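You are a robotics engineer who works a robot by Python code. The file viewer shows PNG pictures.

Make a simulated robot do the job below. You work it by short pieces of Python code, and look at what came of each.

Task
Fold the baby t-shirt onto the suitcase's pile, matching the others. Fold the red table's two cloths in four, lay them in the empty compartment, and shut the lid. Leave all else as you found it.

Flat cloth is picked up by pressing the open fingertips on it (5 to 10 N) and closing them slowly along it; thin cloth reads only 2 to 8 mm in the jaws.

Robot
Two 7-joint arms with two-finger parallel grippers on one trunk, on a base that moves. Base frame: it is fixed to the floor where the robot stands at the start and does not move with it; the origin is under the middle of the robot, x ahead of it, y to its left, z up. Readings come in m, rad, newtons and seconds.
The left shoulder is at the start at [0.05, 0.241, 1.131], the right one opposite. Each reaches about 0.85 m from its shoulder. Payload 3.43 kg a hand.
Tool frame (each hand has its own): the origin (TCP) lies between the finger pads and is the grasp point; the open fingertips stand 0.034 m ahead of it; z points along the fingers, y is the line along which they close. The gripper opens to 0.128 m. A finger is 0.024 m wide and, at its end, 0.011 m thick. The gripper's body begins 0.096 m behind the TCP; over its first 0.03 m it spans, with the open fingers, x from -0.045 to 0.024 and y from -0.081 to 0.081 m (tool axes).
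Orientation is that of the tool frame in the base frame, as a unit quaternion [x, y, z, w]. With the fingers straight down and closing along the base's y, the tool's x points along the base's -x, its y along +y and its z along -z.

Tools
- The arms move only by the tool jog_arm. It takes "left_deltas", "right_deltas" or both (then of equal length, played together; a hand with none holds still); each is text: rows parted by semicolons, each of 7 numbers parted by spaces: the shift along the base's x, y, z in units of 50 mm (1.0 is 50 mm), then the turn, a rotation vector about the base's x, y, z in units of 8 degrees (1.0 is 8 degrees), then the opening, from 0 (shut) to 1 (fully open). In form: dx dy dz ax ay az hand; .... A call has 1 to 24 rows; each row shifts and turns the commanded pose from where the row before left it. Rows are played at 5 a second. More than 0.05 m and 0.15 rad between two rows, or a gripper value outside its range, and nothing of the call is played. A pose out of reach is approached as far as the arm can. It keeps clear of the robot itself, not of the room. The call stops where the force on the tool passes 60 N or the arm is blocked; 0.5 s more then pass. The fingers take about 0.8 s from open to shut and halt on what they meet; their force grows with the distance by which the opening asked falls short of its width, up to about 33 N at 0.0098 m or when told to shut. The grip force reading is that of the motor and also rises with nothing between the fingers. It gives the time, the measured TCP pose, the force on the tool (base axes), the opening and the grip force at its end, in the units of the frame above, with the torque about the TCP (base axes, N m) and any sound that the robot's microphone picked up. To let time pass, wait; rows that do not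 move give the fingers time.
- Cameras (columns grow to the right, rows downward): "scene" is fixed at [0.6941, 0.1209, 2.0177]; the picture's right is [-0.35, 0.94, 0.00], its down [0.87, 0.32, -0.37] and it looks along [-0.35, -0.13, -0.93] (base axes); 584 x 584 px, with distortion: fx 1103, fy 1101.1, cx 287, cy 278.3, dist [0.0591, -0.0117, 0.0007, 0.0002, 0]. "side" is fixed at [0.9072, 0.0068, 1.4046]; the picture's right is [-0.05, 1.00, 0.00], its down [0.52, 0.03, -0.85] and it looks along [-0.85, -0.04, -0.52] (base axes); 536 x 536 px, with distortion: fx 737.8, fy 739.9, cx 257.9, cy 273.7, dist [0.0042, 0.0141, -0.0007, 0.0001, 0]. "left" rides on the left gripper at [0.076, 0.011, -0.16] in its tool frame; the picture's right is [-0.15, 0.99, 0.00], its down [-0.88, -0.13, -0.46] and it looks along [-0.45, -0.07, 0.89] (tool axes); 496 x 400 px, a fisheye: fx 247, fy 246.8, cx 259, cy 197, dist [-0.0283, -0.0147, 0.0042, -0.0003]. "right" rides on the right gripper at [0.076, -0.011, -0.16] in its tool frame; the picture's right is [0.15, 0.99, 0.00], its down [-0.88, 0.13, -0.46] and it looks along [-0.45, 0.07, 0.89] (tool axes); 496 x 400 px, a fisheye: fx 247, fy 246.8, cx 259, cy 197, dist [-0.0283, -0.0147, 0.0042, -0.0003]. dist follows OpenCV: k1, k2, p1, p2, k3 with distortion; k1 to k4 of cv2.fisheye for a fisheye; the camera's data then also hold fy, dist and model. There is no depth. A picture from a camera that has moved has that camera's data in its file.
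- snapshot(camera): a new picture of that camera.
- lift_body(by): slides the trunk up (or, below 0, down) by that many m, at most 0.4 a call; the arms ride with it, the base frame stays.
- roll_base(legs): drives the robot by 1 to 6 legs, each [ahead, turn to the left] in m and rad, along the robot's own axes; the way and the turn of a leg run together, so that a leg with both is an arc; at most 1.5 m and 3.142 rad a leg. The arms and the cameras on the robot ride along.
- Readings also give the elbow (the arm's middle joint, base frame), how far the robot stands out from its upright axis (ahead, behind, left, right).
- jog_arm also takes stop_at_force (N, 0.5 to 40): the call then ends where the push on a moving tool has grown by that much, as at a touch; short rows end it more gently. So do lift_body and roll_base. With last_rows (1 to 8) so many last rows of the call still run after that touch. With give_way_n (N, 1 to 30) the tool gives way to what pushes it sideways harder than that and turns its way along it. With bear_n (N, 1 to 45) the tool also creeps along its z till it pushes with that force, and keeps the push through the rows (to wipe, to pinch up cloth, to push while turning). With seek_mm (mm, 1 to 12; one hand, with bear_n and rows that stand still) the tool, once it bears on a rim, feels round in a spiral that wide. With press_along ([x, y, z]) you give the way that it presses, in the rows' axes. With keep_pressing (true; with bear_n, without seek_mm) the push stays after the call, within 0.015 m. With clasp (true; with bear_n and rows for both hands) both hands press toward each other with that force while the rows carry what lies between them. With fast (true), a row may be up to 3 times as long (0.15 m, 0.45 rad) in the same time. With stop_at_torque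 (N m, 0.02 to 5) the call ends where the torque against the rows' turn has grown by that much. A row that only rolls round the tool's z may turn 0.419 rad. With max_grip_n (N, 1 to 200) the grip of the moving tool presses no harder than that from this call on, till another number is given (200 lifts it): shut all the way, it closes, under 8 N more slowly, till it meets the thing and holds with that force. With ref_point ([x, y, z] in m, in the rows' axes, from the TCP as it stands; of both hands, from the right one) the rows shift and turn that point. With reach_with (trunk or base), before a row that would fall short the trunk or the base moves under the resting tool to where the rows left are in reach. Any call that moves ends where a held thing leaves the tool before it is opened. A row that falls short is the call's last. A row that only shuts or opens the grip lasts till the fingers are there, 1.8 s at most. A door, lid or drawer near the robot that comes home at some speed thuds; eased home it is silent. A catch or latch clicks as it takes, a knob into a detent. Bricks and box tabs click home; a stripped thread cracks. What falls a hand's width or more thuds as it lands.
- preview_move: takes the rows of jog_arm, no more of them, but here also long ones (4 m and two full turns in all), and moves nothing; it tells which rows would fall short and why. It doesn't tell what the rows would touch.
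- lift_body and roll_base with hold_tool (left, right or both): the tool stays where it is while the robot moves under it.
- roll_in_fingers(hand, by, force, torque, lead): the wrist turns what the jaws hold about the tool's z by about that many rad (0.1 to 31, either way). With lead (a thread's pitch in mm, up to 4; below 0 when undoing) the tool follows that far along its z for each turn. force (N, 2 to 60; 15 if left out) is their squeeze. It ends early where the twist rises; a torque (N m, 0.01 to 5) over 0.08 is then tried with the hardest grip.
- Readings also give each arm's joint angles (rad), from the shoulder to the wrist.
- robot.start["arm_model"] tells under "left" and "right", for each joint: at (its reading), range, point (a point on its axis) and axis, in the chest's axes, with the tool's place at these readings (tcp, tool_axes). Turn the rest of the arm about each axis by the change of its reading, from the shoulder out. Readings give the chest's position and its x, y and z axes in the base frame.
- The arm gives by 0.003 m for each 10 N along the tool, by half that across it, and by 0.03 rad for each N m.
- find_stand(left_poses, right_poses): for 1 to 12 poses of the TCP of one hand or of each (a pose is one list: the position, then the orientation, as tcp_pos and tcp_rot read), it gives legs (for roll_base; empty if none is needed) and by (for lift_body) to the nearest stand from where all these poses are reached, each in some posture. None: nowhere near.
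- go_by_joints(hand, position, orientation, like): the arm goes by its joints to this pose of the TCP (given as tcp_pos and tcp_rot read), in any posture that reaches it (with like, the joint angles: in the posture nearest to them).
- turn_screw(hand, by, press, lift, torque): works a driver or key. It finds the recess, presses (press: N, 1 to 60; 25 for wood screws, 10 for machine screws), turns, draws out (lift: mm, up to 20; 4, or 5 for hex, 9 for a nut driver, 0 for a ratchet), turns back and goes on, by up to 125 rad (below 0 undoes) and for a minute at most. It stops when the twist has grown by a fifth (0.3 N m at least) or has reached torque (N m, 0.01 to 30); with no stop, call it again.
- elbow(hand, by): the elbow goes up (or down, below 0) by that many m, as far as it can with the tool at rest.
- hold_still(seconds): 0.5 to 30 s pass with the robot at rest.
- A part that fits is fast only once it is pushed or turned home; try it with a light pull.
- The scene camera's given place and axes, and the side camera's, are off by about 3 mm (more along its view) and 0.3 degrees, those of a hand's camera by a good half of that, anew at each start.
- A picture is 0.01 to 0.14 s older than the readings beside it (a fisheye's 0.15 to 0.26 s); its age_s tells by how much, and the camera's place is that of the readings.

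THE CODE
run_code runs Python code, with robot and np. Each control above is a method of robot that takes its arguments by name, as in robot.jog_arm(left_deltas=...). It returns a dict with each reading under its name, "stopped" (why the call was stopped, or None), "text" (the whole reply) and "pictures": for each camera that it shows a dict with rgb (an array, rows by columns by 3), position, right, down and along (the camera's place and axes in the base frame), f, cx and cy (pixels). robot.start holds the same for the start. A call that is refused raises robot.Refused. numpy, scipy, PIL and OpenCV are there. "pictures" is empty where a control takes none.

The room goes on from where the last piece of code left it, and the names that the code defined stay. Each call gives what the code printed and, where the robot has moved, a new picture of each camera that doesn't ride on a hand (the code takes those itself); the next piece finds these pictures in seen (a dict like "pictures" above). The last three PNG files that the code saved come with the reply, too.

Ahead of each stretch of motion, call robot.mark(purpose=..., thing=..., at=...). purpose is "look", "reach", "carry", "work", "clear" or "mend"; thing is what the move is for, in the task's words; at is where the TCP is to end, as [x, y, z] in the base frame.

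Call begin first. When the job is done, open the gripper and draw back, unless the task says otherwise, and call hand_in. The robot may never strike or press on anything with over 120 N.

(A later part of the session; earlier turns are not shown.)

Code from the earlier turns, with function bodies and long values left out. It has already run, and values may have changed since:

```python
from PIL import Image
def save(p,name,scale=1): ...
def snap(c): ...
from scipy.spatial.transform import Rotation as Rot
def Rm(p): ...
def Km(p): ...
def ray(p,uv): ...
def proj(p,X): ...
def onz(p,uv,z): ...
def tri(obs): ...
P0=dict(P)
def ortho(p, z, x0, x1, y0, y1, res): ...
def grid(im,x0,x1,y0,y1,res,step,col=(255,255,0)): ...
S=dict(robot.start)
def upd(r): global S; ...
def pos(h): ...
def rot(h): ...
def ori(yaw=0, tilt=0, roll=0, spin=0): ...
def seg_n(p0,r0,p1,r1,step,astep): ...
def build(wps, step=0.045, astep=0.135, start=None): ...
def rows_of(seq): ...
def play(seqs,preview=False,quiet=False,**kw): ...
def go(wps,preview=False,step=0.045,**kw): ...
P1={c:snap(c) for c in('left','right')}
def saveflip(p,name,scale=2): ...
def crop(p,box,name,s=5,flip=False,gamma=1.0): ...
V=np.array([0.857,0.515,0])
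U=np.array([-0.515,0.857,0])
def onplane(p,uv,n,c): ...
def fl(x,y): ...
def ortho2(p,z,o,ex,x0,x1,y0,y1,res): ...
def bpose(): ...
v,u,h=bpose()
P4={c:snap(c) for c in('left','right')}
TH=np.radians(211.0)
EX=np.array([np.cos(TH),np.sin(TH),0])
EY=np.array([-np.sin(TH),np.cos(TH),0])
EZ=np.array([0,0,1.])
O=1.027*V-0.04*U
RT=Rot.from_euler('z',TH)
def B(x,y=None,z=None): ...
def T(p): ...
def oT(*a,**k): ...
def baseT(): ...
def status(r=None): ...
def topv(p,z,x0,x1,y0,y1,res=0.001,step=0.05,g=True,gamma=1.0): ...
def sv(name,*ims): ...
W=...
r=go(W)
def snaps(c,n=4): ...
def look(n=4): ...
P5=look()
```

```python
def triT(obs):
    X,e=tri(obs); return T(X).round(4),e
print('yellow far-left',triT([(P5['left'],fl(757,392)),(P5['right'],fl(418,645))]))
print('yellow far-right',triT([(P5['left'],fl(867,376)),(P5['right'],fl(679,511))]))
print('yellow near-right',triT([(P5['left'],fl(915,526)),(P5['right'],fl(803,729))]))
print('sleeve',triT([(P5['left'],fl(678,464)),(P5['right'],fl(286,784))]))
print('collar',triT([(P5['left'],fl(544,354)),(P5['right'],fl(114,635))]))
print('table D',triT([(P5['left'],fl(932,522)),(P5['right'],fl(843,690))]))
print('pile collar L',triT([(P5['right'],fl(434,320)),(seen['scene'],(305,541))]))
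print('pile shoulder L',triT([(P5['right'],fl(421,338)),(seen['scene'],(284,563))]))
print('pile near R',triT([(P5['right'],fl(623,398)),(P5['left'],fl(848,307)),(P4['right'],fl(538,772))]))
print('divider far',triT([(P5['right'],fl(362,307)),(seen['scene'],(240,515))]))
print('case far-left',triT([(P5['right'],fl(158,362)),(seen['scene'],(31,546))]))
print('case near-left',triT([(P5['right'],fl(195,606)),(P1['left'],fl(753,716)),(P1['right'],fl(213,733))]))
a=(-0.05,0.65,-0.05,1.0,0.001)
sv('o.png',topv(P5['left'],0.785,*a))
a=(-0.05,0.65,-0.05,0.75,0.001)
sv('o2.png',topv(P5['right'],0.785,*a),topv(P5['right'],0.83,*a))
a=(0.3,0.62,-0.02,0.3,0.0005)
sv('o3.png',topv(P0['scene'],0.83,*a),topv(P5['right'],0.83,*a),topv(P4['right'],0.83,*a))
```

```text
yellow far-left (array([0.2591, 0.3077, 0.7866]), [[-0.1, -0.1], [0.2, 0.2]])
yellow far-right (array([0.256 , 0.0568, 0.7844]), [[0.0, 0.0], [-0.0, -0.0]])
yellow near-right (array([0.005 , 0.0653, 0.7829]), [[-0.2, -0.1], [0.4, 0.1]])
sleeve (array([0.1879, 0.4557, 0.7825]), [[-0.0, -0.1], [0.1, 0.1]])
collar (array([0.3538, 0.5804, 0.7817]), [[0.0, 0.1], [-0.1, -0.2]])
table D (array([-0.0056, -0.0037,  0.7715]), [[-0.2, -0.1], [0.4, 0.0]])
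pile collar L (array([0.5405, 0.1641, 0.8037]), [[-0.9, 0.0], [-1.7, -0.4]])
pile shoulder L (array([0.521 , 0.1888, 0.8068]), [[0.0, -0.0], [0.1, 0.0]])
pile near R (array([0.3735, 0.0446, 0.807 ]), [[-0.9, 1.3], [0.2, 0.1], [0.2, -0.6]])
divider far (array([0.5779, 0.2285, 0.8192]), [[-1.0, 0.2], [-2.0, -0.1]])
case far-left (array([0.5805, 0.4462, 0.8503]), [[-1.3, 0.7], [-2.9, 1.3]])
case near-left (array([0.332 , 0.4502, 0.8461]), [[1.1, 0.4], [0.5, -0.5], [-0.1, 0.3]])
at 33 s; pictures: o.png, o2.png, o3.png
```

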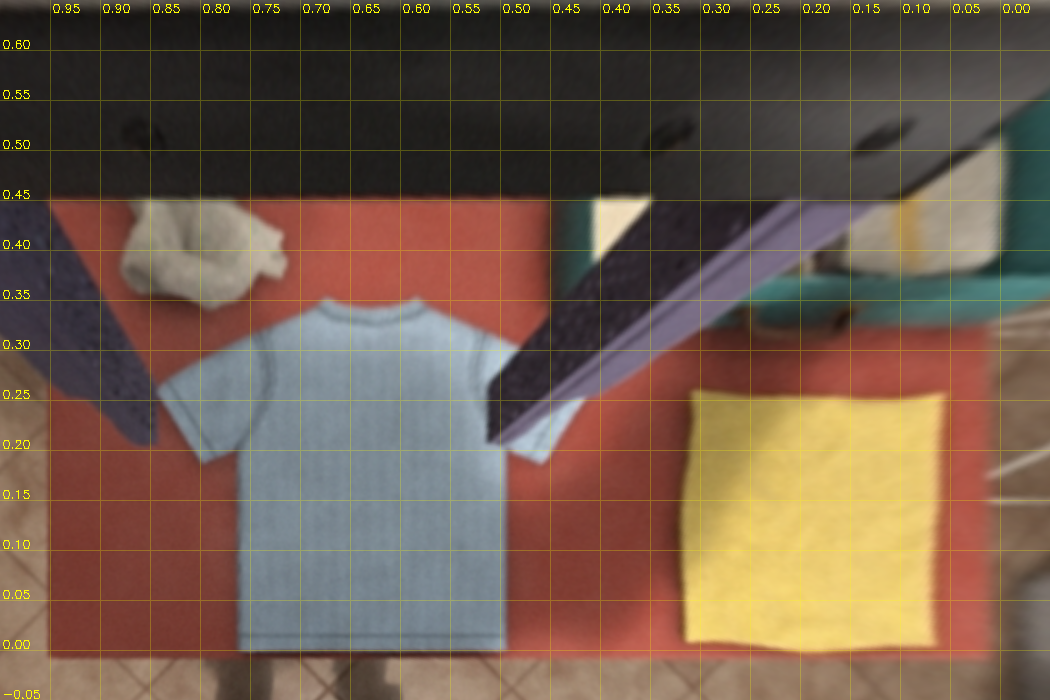

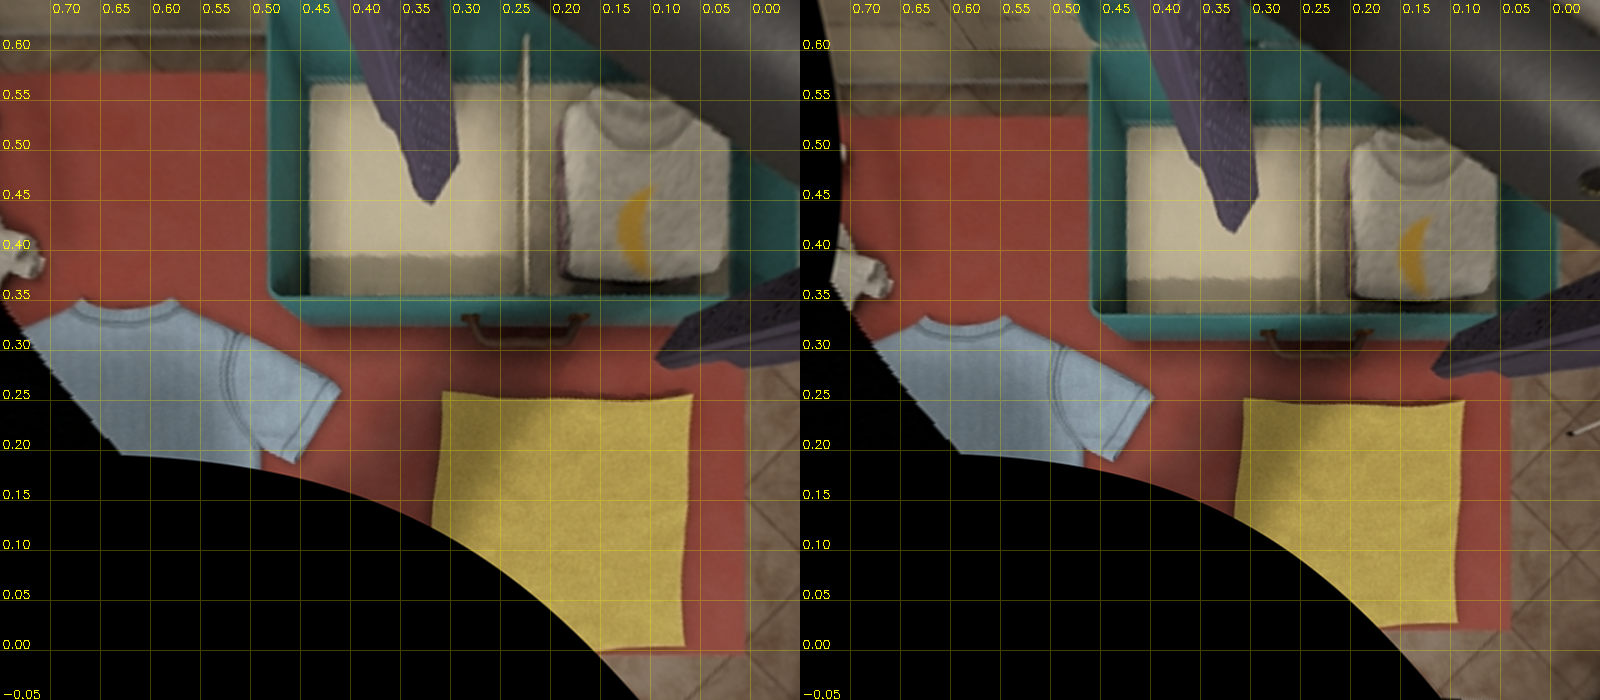

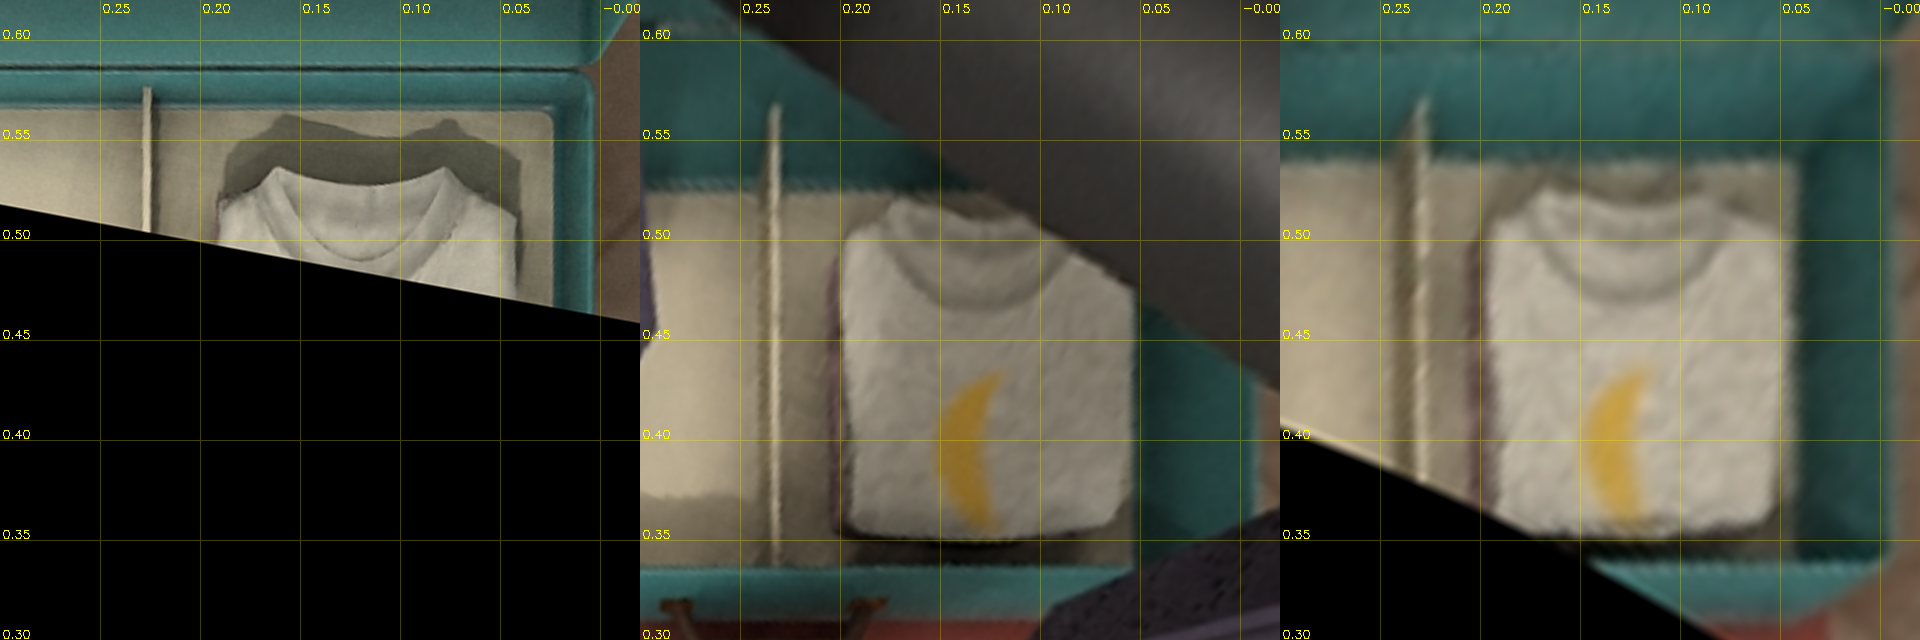

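```python
ZT=0.778
def tp(x,y,z,R,w=None):
    # fingertip target in table frame; w = opening in m
    return (B(x,y,z)-R.apply([0,0,0.034]),R,None if w is None else w/0.128)
def tip(h): return T(pos(h)+rot(h).apply([0,0,0.034]))
Whover=[{'left':tp(0.02,0.54,0.90,oT(0),0.05),'right':tp(0.24,0.43,0.92,oT(-33),0.05)},
        {'left':tp(0.014,0.512,0.815,oT(0),0.03),'right':tp(0.236,0.446,0.815,oT(-33),0.03)}]
def arc2(spec,n):
    # spec: hand->(p0(x,y),p1(x,y),z0,z1,height,R0,R1)
    W=[]
    for i in range(1,n+1):
        s=i/n; a=np.pi*s; c=(1-np.cos(a))/2; c=0.65*c+0.35*s; w={}
        for h,(p0,p1,z0,z1,H,R0,R1) in spec.items():
            p=np.array(p0)+(np.array(p1)-np.array(p0))*c
            z=z0+(z1-z0)*s+H*np.sin(a)
            R=Rot.from_rotvec((R1*R0.inv()).as_rotvec()*s)*R0
            w[h]=tp(p[0],p[1],z,R)
        W.append(w)
    return W
Wf=arc2({'left':((0.014,0.527),(0.014,0.583),ZT,ZT+0.012,0.018,oT(0),oT(0,0,-30)),
         'right':((0.244,0.459),(0.244,0.647),ZT,ZT+0.012,0.068,oT(-33),oT(33))},12)
go(Whover+[{'left':tp(0.014,0.527,ZT,oT(0),0),'right':tp(0.244,0.459,ZT,oT(-33),0)}]+Wf,preview=True);
```

```text
22 rows: every row is in reach
at 33 s; pictures: scene, side
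```

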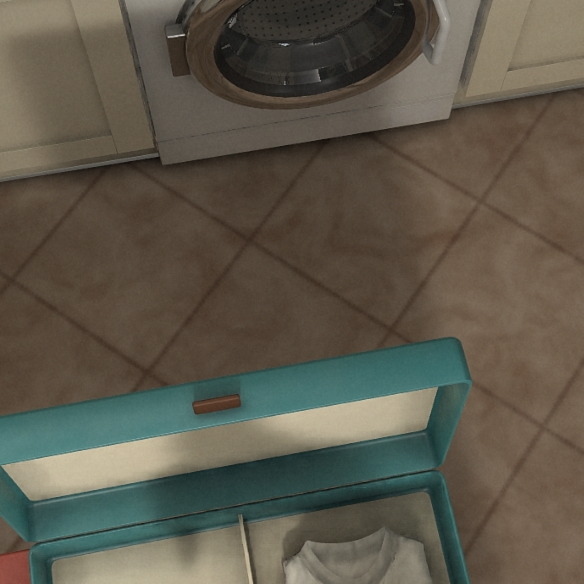

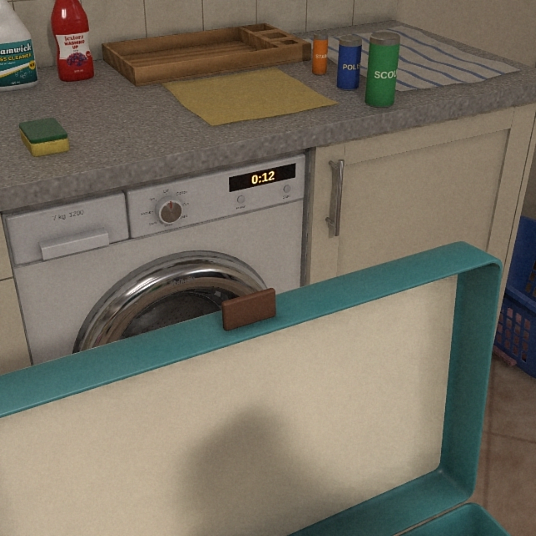

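```python
robot.mark(purpose='reach',thing='baby t-shirt',at=B(0.236,0.446,0.812).tolist())
r=go(Whover)
P6=look()
saveflip(P6['left'],'l.png');saveflip(P6['right'],'r.png')
sv('o.png',topv(P6['left'],0.78,-0.06,0.14,0.42,0.70,0.0004,0.02),topv(P6['right'],0.78,0.14,0.34,0.34,0.62,0.0004,0.02))
```

```text
["left joints allow a turn about the tool's z of: [4.712, -1.047]", "right joints allow a turn about the tool's z of: [4.887, -1.222]"]
t 35.8 stopped None baseT [-0.288  0.642  0.146] chest z 1.2138
  left tcp [0.0133 0.5126 0.8505] tip [0.0132 0.5126 0.8165] z [-0.  0. -1.] y [0. 1. 0.] F [ 0.8 -0.5  0.5] op 0.0295 gf 0.0 
     elb [0.05 0.78 1.22] q [1.613, -0.283, -2.018, 1.543, 1.632, -1.115, 1.794]
  right tcp [0.2361 0.4455 0.8498] tip [0.2362 0.4454 0.8158] z [ 0. -0. -1.] y [ 0.55  0.84 -0.  ] F [ 1.8 -2.5 -2.9] op 0.03 gf 0.1 
     elb [0.05 0.27 1.24] q [1.688, 0.497, -2.192, 1.408, -1.353, 1.038, -1.738]
at 36 s; pictures: scene, side, l.png, r.png, o.png
```

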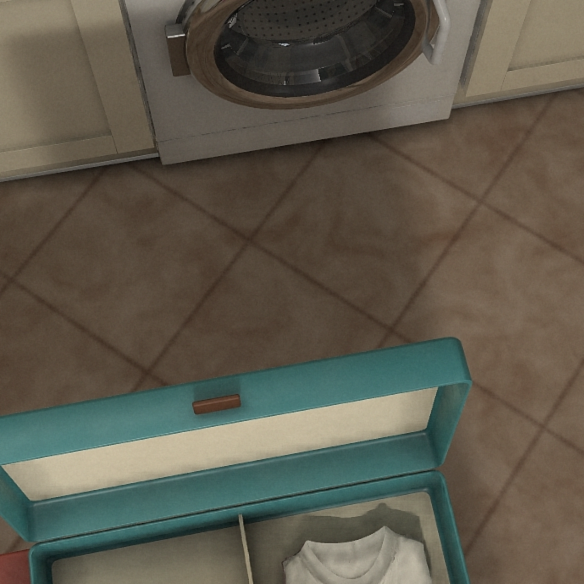

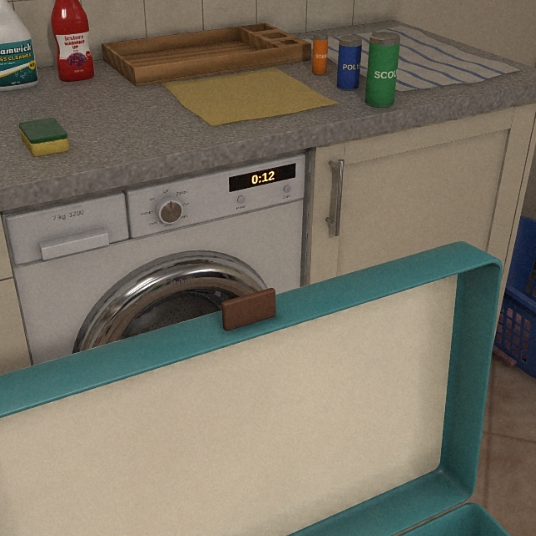

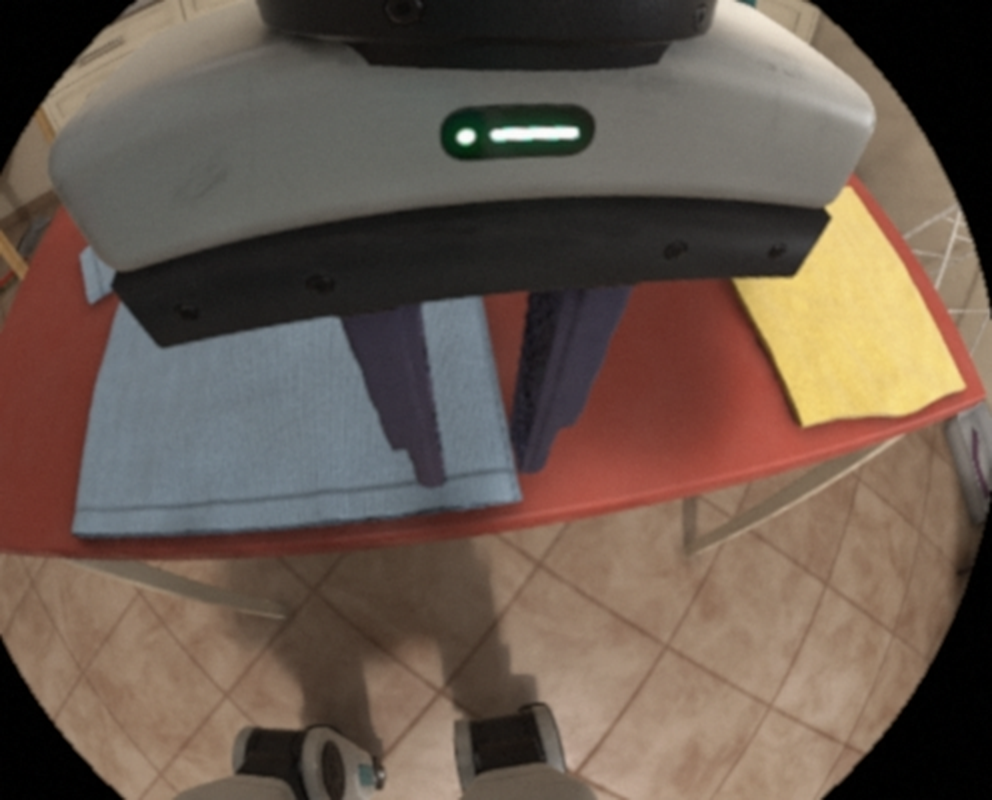

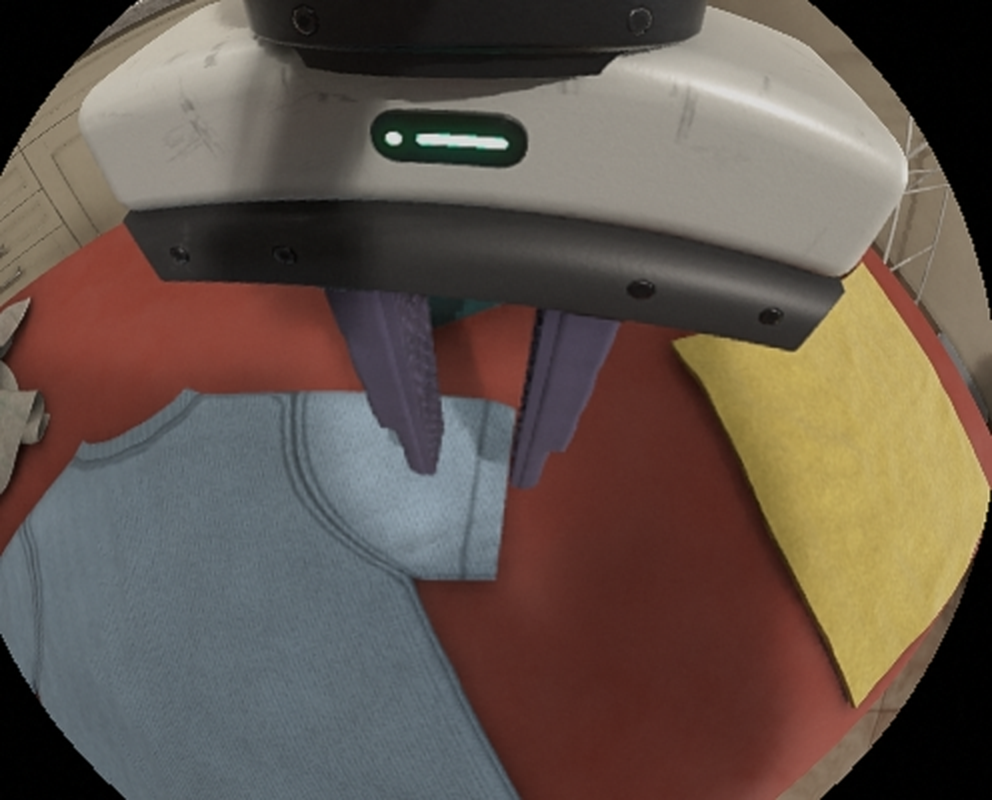

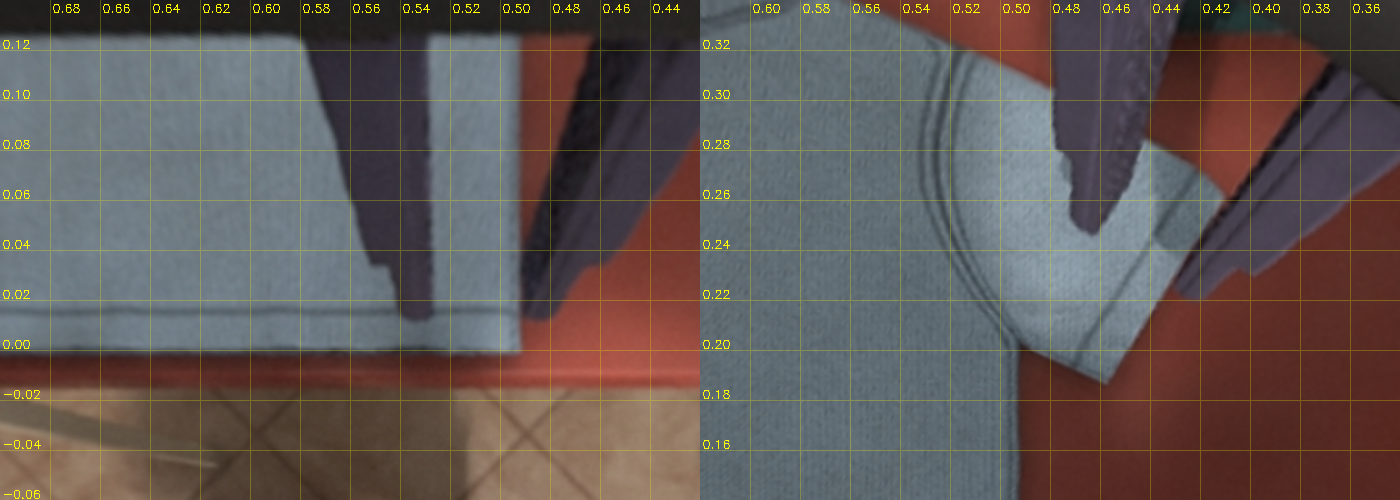

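```python
go([{'left':tp(0.0135,0.511,0.787,oT(0)),'right':tp(0.236,0.446,0.787,oT(-33)),'n':2}],quiet=True)
status()
r=go([{'left':(None,None,None),'right':(None,None,None),'n':4}],bear_n=7)
print(r['text'])
```

```text
["left joints allow a turn about the tool's z of: [4.712, -1.222]", "right joints allow a turn about the tool's z of: [4.887, -1.222]"]
t 36.8 stopped None baseT [-0.288  0.642  0.146] chest z 1.2079
  left tcp [0.013  0.5111 0.8204] tip [0.0132 0.5111 0.7864] z [ 0. -0. -1.] y [-0.01  1.   -0.  ] F [-0.7 -0.2  0. ] op 0.0295 gf 0.1 
     elb [0.05 0.79 1.17] q [1.48, -0.265, -1.986, 1.504, 1.499, -1.176, 1.803]
  right tcp [0.2363 0.4466 0.8215] tip [0.2363 0.4465 0.7875] z [-0. -0. -1.] y [ 0.55  0.84 -0.  ] F [ 3.4 -3.2  0.5] op 0.03 gf 0.0 
     elb [0.05 0.27 1.22] q [1.639, 0.476, -2.199, 1.372, -1.368, 1.004, -1.742]
["left joints allow a turn about the tool's z of: [4.712, -1.222]", "right joints allow a turn about the tool's z of: [4.887, -1.222]"]
t 37.7 stopped None baseT [-0.289  0.642  0.146] chest z 1.2083
  left tcp [0.0127 0.511  0.8164] tip [0.0129 0.511  0.7824] z [ 0.01  0.   -1.  ] y [-0.01  1.    0.  ] F [0.3 0.4 7.1] op 0.0295 gf 0.1 
     elb [0.05 0.78 1.17] q [1.47, -0.271, -1.995, 1.492, 1.492, -1.173, 1.801]
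  right tcp [0.2363 0.4466 0.8164] tip [0.2364 0.4465 0.7824] z [ 0. -0. -1.] y [ 0.55  0.84 -0.  ] F [ 0.4 -2.4  9.8] op 0.0301 gf 0.8 
     elb [0.05 0.27 1.21] q [1.625, 0.471, -2.199, 1.358, -1.374, 0.997, -1.742]
t: 37.7
left_tcp_pos: [1.153, 0.0501, 0.8164]
left_tcp_rot: [0.963, 0.271, -0.003, 0.002]
left_contact_force: [-0.1, -0.5, 7.1]
left_mean force: [0.34, 0.18, 2.69]
left_ft_torque: [-0.29, -0.08, 0.08]
left_opening: 0.0295
left_finger_force: 0.1
left_joint angles: [1.47, -0.271, -1.995, 1.492, 1.492, -1.173, 1.801]
left_elbow: [1.259, -0.204, 1.17]
right_tcp_pos: [0.9282, -0.0099, 0.8164]
right_tcp_rot: [1.0, -0.018, -0.002, -0.001]
right_contact_force: [-1.6, 1.8, 9.8]
right_mean force: [-3.05, 0.78, 2.48]
right_ft_torque: [0.07, -0.46, 0.11]
right_opening: 0.0301
right_finger_force: 0.8
right_joint angles: [1.625, 0.471, -2.199, 1.358, -1.374, 0.997, -1.742]
right_elbow: [1.0, 0.234, 1.212]
left joints allow a turn about the tool's z of: [4.712, -1.222]
right joints allow a turn about the tool's z of: [4.887, -1.222]
trunk travel left (down, up): [-0.382, 0.019]
robot x, y, heading: [1.4787, 0.093, -2.598]
stands out: [0.58, 0.28, 0.3, 0.44]
chest position: [1.4781, 0.0943, 1.2083]
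chest axes: [[-0.8533, -0.5215, 0.0014], [0.5215, -0.8533, -0.0005], [0.0014, 0.0003, 1.0]]
at 38 s; pictures: scene, side
```

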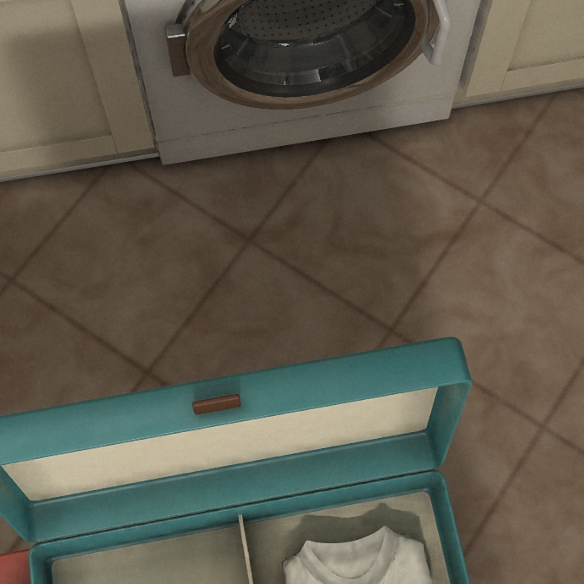

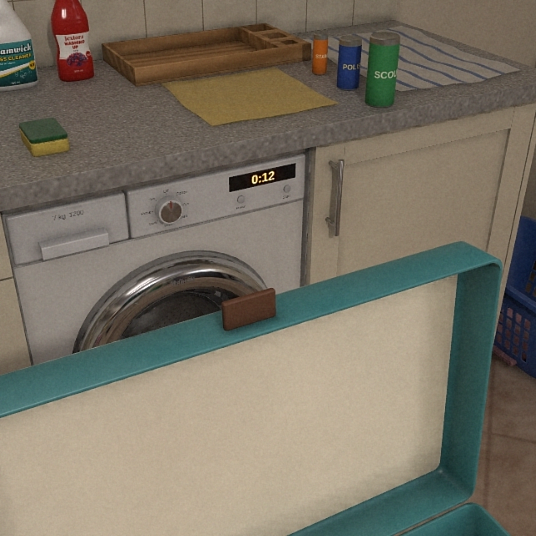

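```python
ZT=0.7824
def pinch(shifts,n=7,force=7,**kw):
    w={h:(pos(h)+RT.apply([s[0],s[1],0]),None,0.0) for h,s in shifts.items()}; w['n']=n
    w2={h:(None,None,0.0) for h in shifts}; w2['n']=3
    return go([w,w2],bear_n=force,**kw)
robot.mark(purpose='work',thing='baby t-shirt',at=B(0.244,0.647,0.83).tolist())
r=pinch({'left':(0,0.012),'right':(0.547*0.012,0.837*0.012)})
P7=look()
sv('c.png',*[np.array(crop(P7[c],(170,110,350,250),None,5,flip=True,gamma=0.8)) for c in('left','right')])
```

```text
["left joints allow a turn about the tool's z of: [4.712, -1.222]", "right joints allow a turn about the tool's z of: [4.887, -1.222]"]
t 40.0 stopped None baseT [-0.288  0.642  0.146] chest z 1.208
  left tcp [0.0127 0.5218 0.8165] tip [0.0128 0.5217 0.7825] z [ 0. -0. -1.] y [-0.  1. -0.] F [-0.4 -1.1  6.9] op 0.0046 gf 9.8 
     elb [0.06 0.79 1.17] q [1.477, -0.232, -1.995, 1.541, 1.48, -1.164, 1.808]
  right tcp [0.2433 0.4558 0.8164] tip [0.2432 0.4557 0.7824] z [-0. -0. -1.] y [ 0.54  0.84 -0.  ] F [-0.3 -2.1  7.6] op 0.0052 gf 6.5 
     elb [0.05 0.28 1.21] q [1.609, 0.436, -2.182, 1.307, -1.356, 1.016, -1.763]
at 40 s; pictures: scene, side, c.png
```

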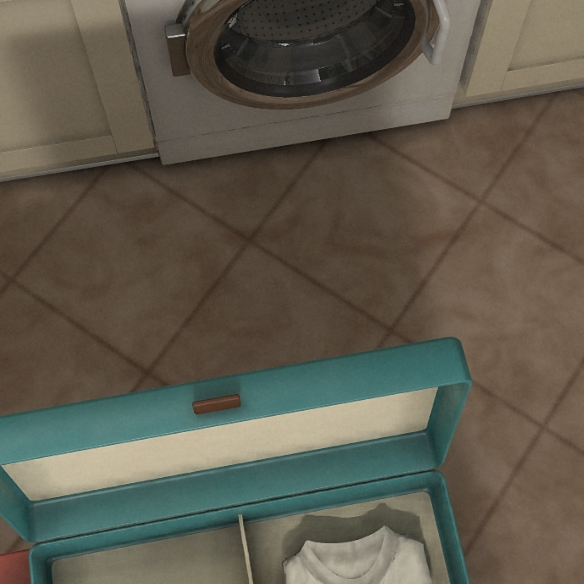

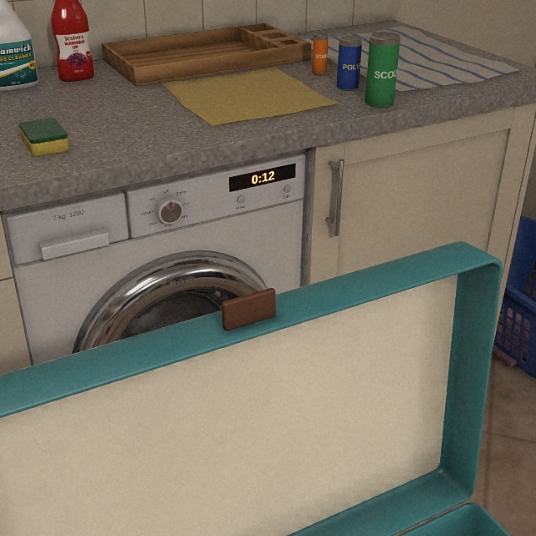

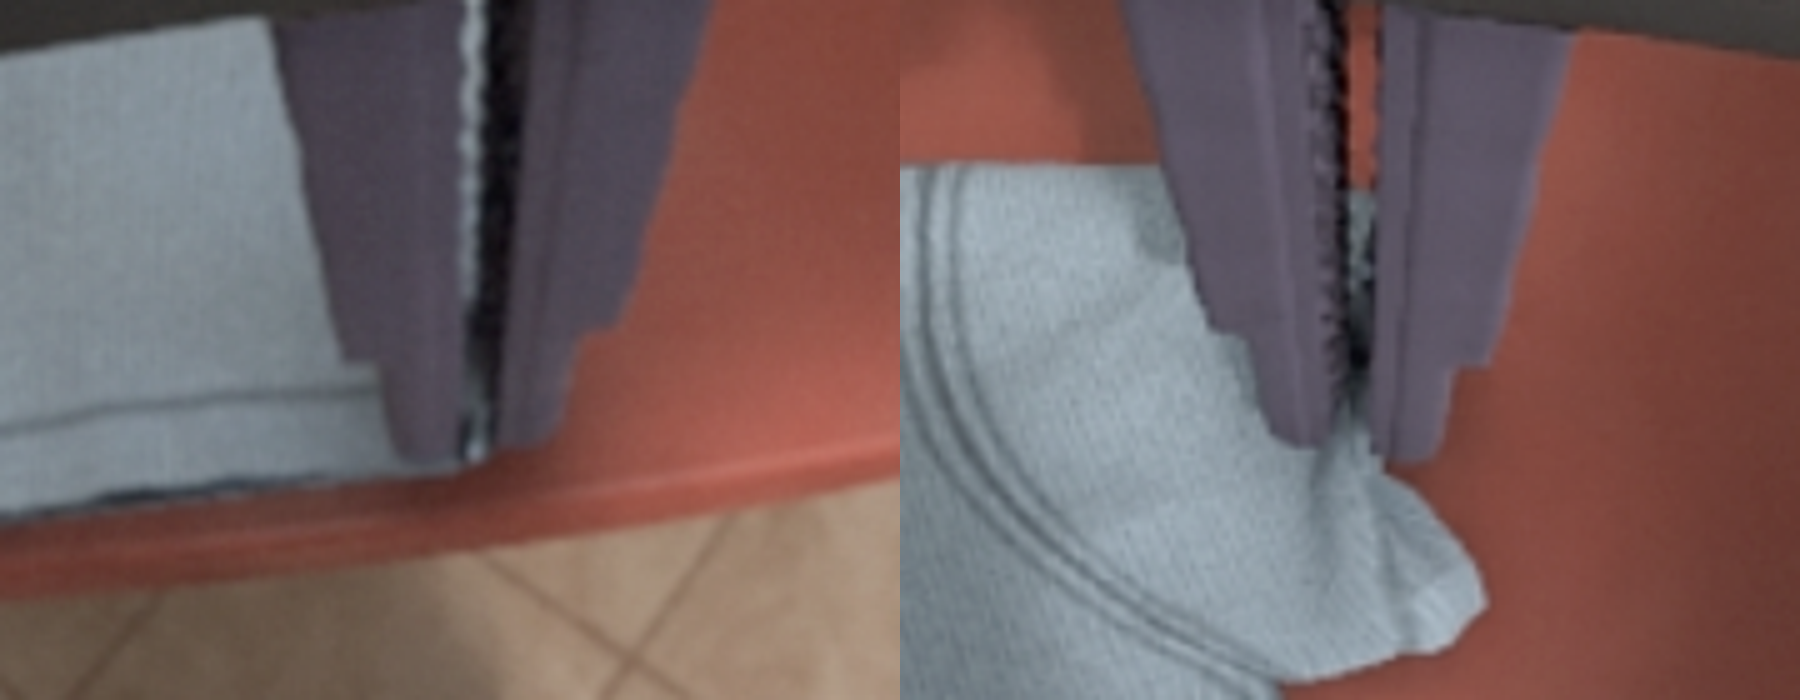

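```python
status()
tl,tr=tip('left'),tip('right')
Wf=arc2({'left':(tl[:2],(0.0135,0.586),ZT+0.002,ZT+0.018,0.018,oT(0),oT(0,0,-30)),
         'right':(tr[:2],(0.243,0.648),ZT+0.002,ZT+0.018,0.068,oT(-33),oT(33))},12)
robot.mark(purpose='work',thing='baby t-shirt',at=B(0.243,0.648,0.832).tolist())
r=go(Wf[:6])
P8=look()
saveflip(P8['left'],'l.png');saveflip(P8['right'],'r.png')
```

```text
t 40.0 stopped None baseT [-0.288  0.642  0.146] chest z 1.208
  left tcp [0.0127 0.5218 0.8165] tip [0.0128 0.5217 0.7825] z [ 0. -0. -1.] y [-0.  1. -0.] F [-0.4 -1.1  6.9] op 0.0046 gf 9.8 
     elb [0.06 0.79 1.17] q [1.477, -0.232, -1.995, 1.541, 1.48, -1.164, 1.808]
  right tcp [0.2433 0.4558 0.8164] tip [0.2432 0.4557 0.7824] z [-0. -0. -1.] y [ 0.54  0.84 -0.  ] F [-0.3 -2.1  7.6] op 0.0052 gf 6.5 
     elb [0.05 0.28 1.21] q [1.609, 0.436, -2.182, 1.307, -1.356, 1.016, -1.763]
["left joints allow a turn about the tool's z of: [4.887, -1.92]", "right joints allow a turn about the tool's z of: [5.411, -0.698]"]
t 42.2 stopped None baseT [-0.288  0.642  0.146] chest z 1.2112
  left tcp [0.0136 0.564  0.8414] tip [0.0134 0.5554 0.8085] z [-0.   -0.25 -0.97] y [-0.    0.97 -0.25] F [ 1.  -1.5 -0.2] op 0.0045 gf 9.5 
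     elb [0.07 0.9  1.18] q [1.508, 0.099, -1.986, 1.895, 1.286, -0.949, 1.881]
  right tcp [0.2424 0.5525 0.8884] tip [0.2423 0.5529 0.8544] z [-0.    0.01 -1.  ] y [0.   1.   0.01] F [ 1.3 -2.9 -1.8] op 0.005 gf 5.8 
     elb [0.07 0.33 1.24] q [1.688, 0.276, -2.059, 1.302, -1.314, 1.162, -2.189]
at 42 s; pictures: scene, side, l.png, r.png
```

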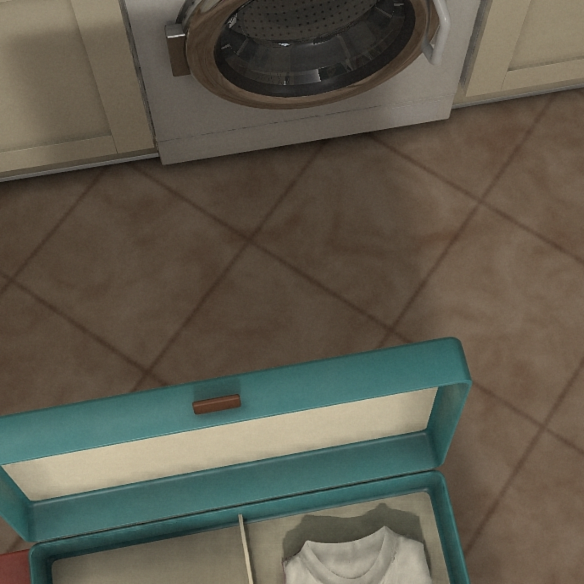

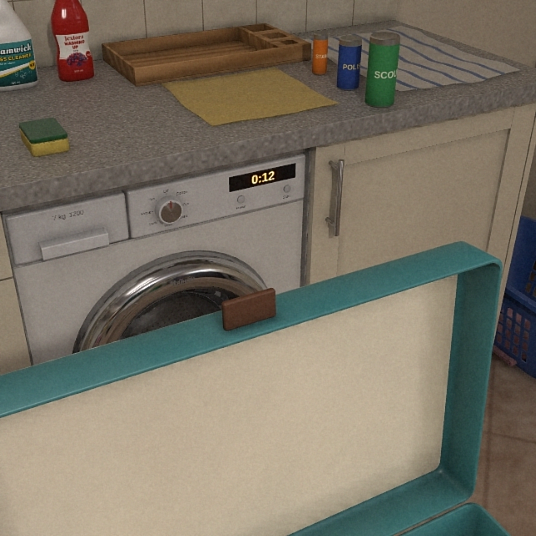

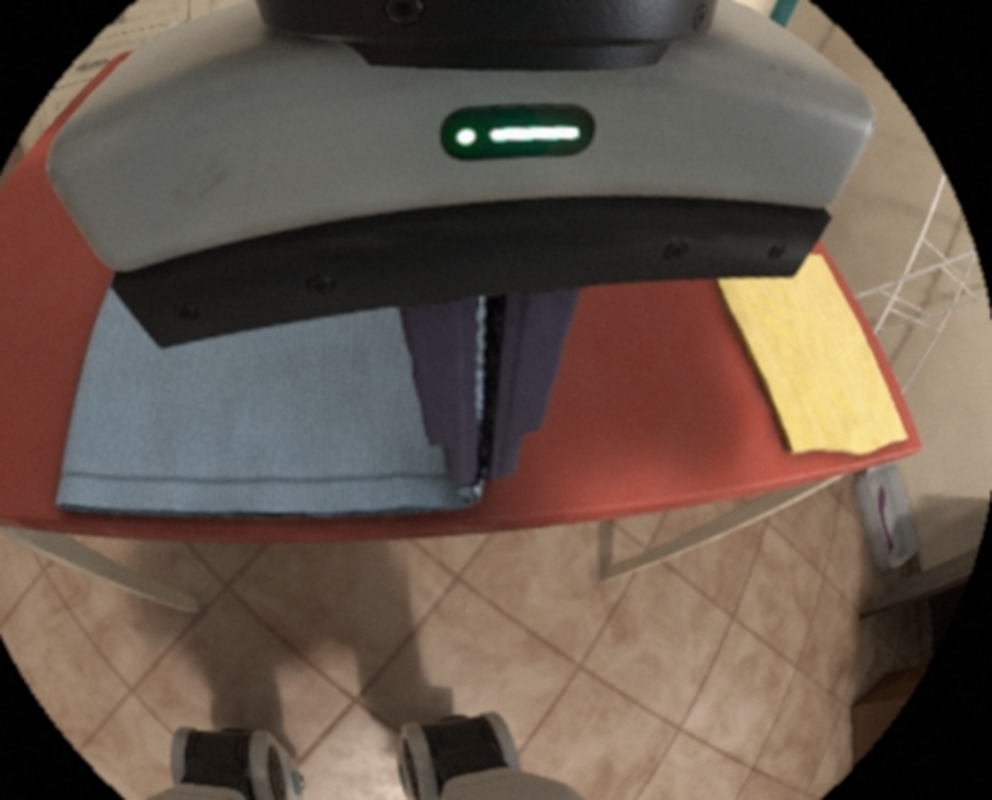

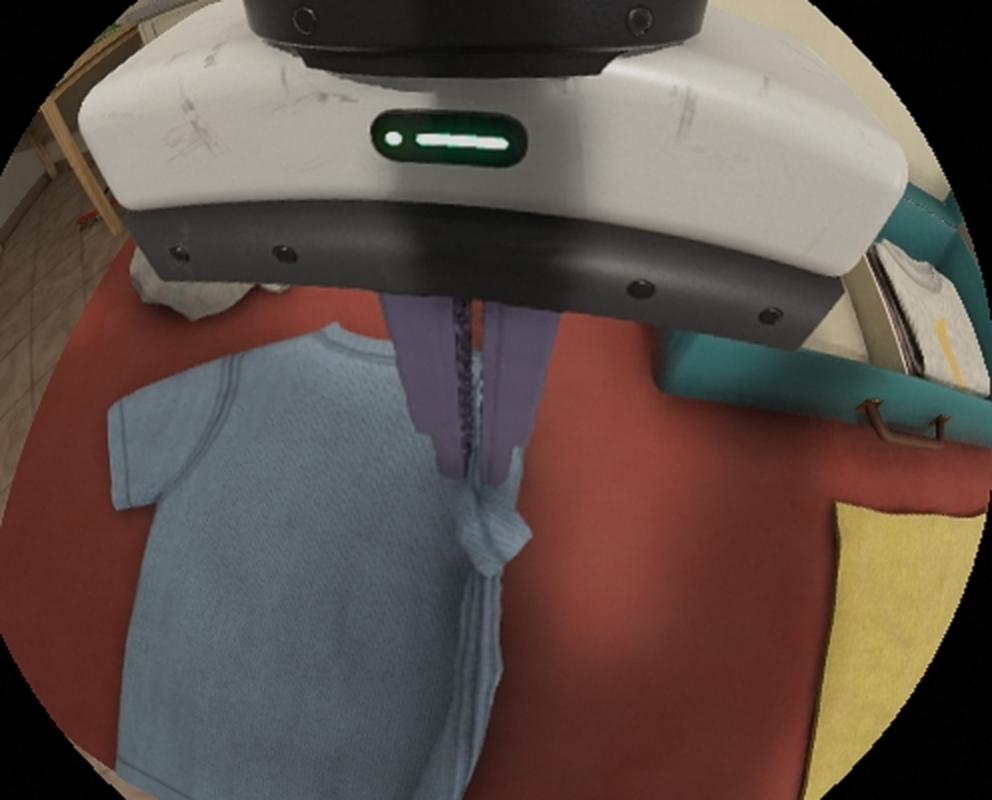

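```python
Wf=arc2({'left':(tl[:2],(0.0135,0.587),ZT,ZT+0.016,0.018,oT(0),oT(0,0,-30)),
         'right':(tr[:2],(0.243,0.648),ZT,ZT+0.016,0.068,oT(-33),oT(33))},12)
r=go(Wf[6:])
P9=look()
saveflip(P9['left'],'l.png');saveflip(P9['right'],'r.png')
a=(-0.05,0.40,0.45,0.88,0.0006)
sv('o.png',topv(P9['left'],0.788,*a),topv(P9['right'],0.788,*a))
```

```text
["left joints allow a turn about the tool's z of: [6.109, -2.094]", "right joints allow a turn about the tool's z of: [5.934, -0.175]"]
t 43.9 stopped None baseT [-0.288  0.642  0.146] chest z 1.2101
  left tcp [0.0127 0.6036 0.8274] tip [0.0128 0.5865 0.798 ] z [ 0.   -0.5  -0.86] y [ 0.    0.86 -0.5 ] F [ 1.7 -1.5 -0.1] op 0.0044 gf 9.8 
     elb [0.05 0.99 1.16] q [1.415, 0.421, -2.059, 2.066, 0.993, -0.66, 1.864]
  right tcp [0.2426 0.6481 0.8319] tip [0.2427 0.6479 0.7979] z [ 0.   -0.01 -1.  ] y [-0.55  0.84 -0.01] F [ 1.4 -0.8 -2.2] op 0.005 gf 4.7 
     elb [0.07 0.43 1.18] q [1.506, -0.03, -2.018, 0.974, -1.37, 1.171, -2.735]
at 44 s; pictures: scene, side, l.png, r.png, o.png
```

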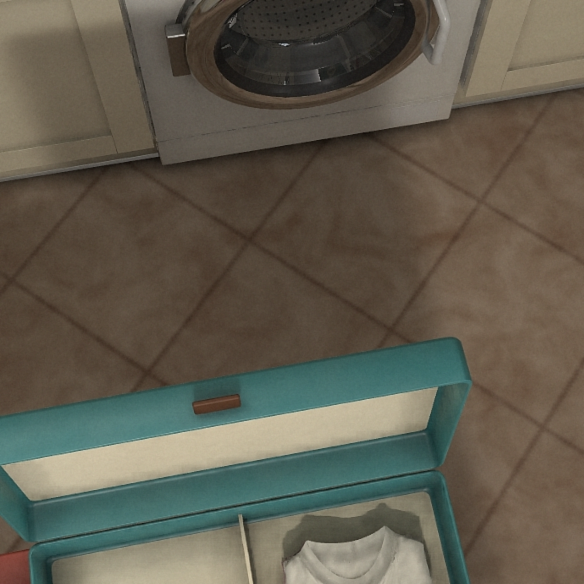

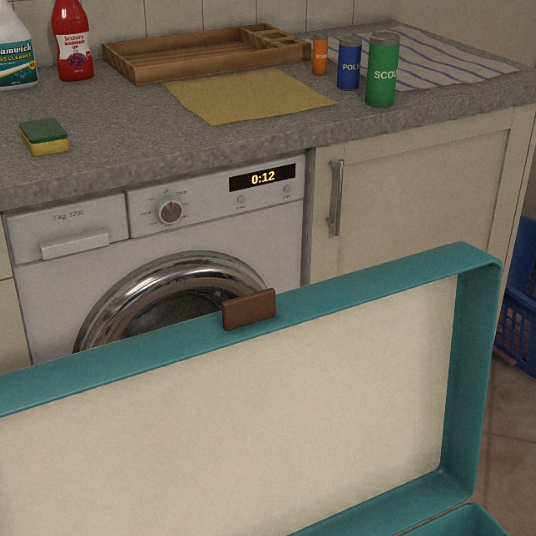

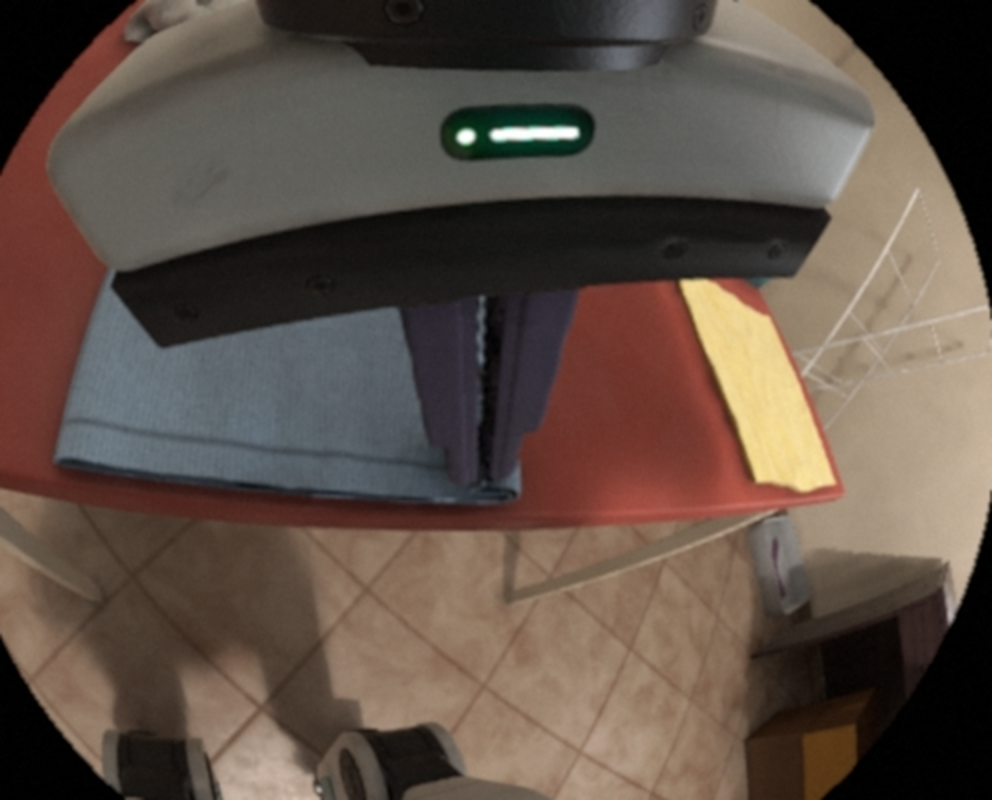

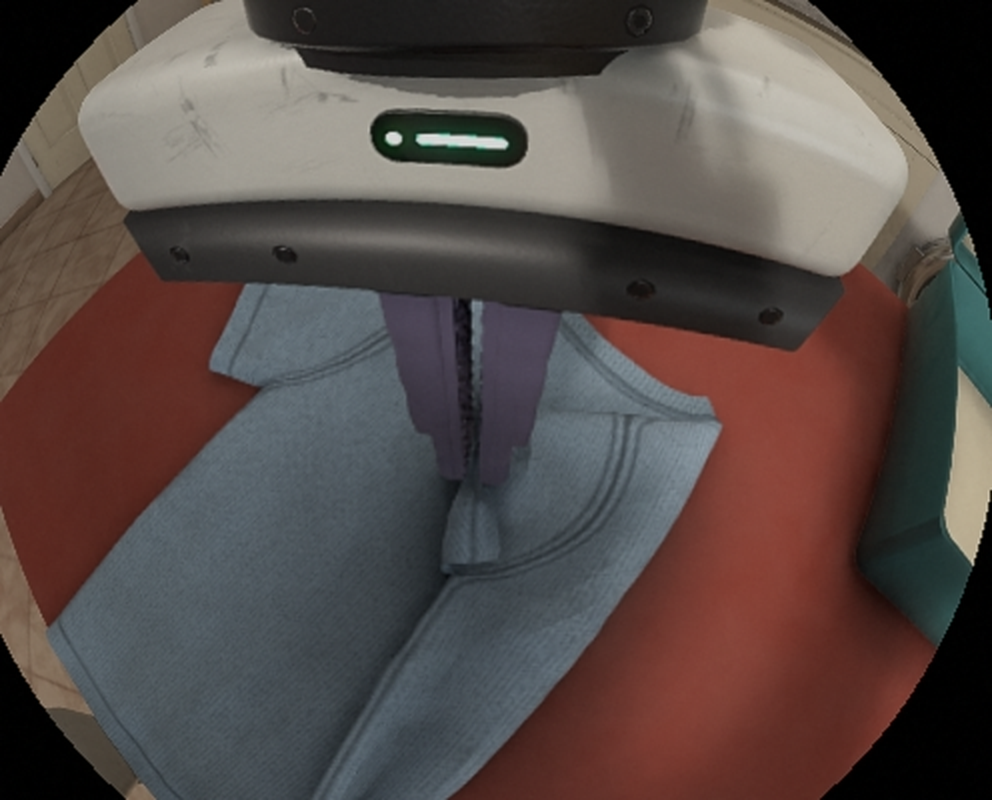

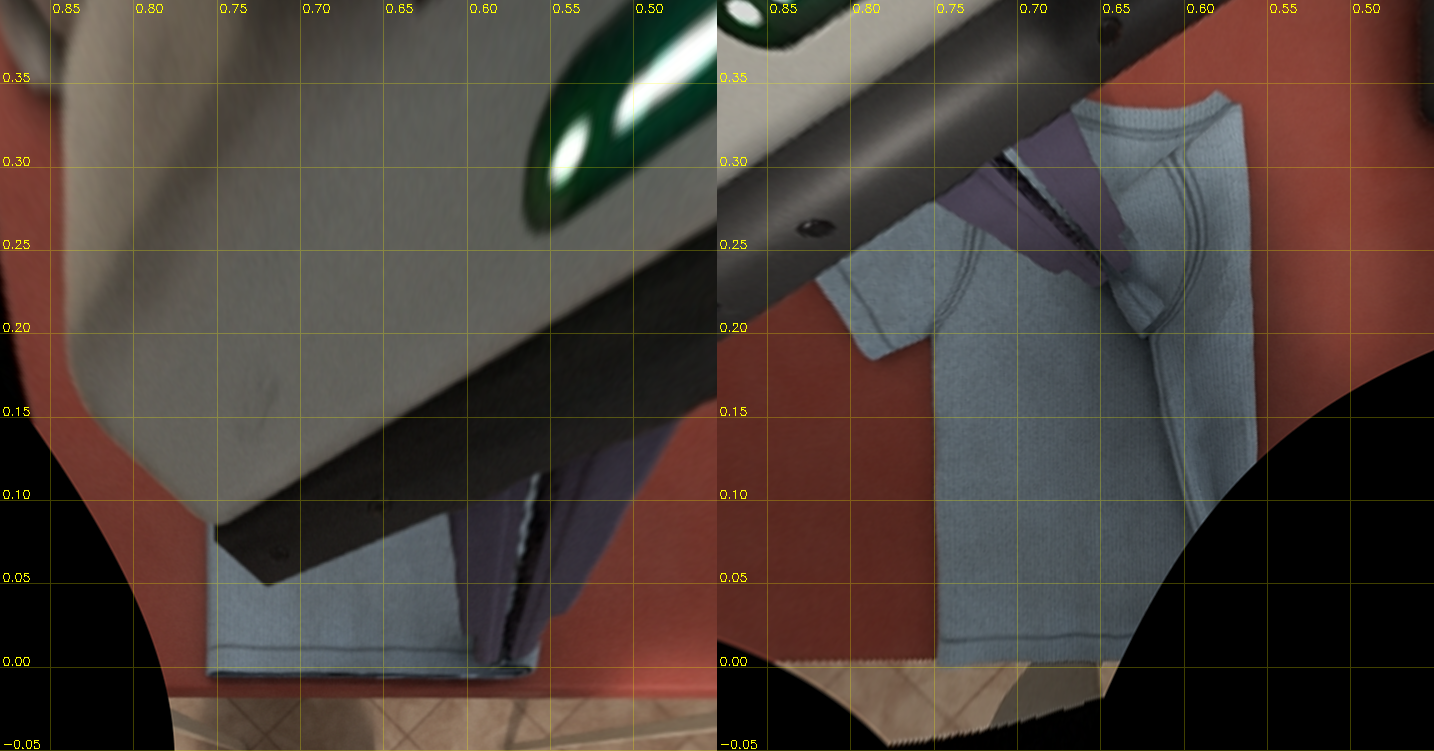

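```python
robot.mark(purpose='clear',thing='baby t-shirt',at=B(0.2,0.6,0.93).tolist())
W=[{'left':tp(0.013,0.589,ZT+0.019,oT(0,0,-30),0.022),'right':tp(0.242,0.649,ZT+0.016,oT(33),0.022),'n':2},
   {'left':tp(0.013,0.604,ZT+0.026,oT(0,0,-30),0.034),'right':tp(0.234,0.661,ZT+0.018,oT(33),0.034),'n':2},
   {'left':tp(0.013,0.63,ZT+0.036,oT(0,0,-28),0.034),'right':tp(0.222,0.678,ZT+0.032,oT(33),0.034),'n':2},
   {'left':tp(0.02,0.72,ZT+0.13,oT(5,0,-10),0.03),'right':tp(0.20,0.60,ZT+0.14,oT(15),0.03)}]
go(W,preview=True); r=go(W)
P10=look()
saveflip(P10['right'],'r.png')
a=(-0.05,0.40,0.45,0.88,0.0006)
sv('o.png',topv(P10['left'],0.786,*a),topv(P10['right'],0.786,*a))
```

```text
10 rows: every row is in reach
["left joints allow a turn about the tool's z of: [4.712, -1.222]", "right joints allow a turn about the tool's z of: [5.585, -0.698]"]
t 47.0 stopped None baseT [-0.288  0.642  0.146] chest z 1.2102
  left tcp [0.0202 0.7258 0.9452] tip [0.0207 0.72   0.9117] z [ 0.01 -0.17 -0.99] y [-0.08  0.98 -0.17] F [ 0.7 -0.8 -0.6] op 0.0315 gf 0.1 
     elb [0.01 1.05 1.28] q [1.89, 0.613, -2.021, 2.311, 1.564, -1.033, 1.723]
  right tcp [0.2003 0.6007 0.9565] tip [0.2005 0.6008 0.9225] z [ 0.01  0.   -1.  ] y [-0.26  0.97  0.  ] F [ 3.7 -2.  -2. ] op 0.0299 gf 0.0 
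     elb [0.06 0.35 1.28] q [1.824, 0.239, -1.981, 1.473, -1.283, 1.253, -2.253]
at 47 s; pictures: scene, side, r.png, o.png
```

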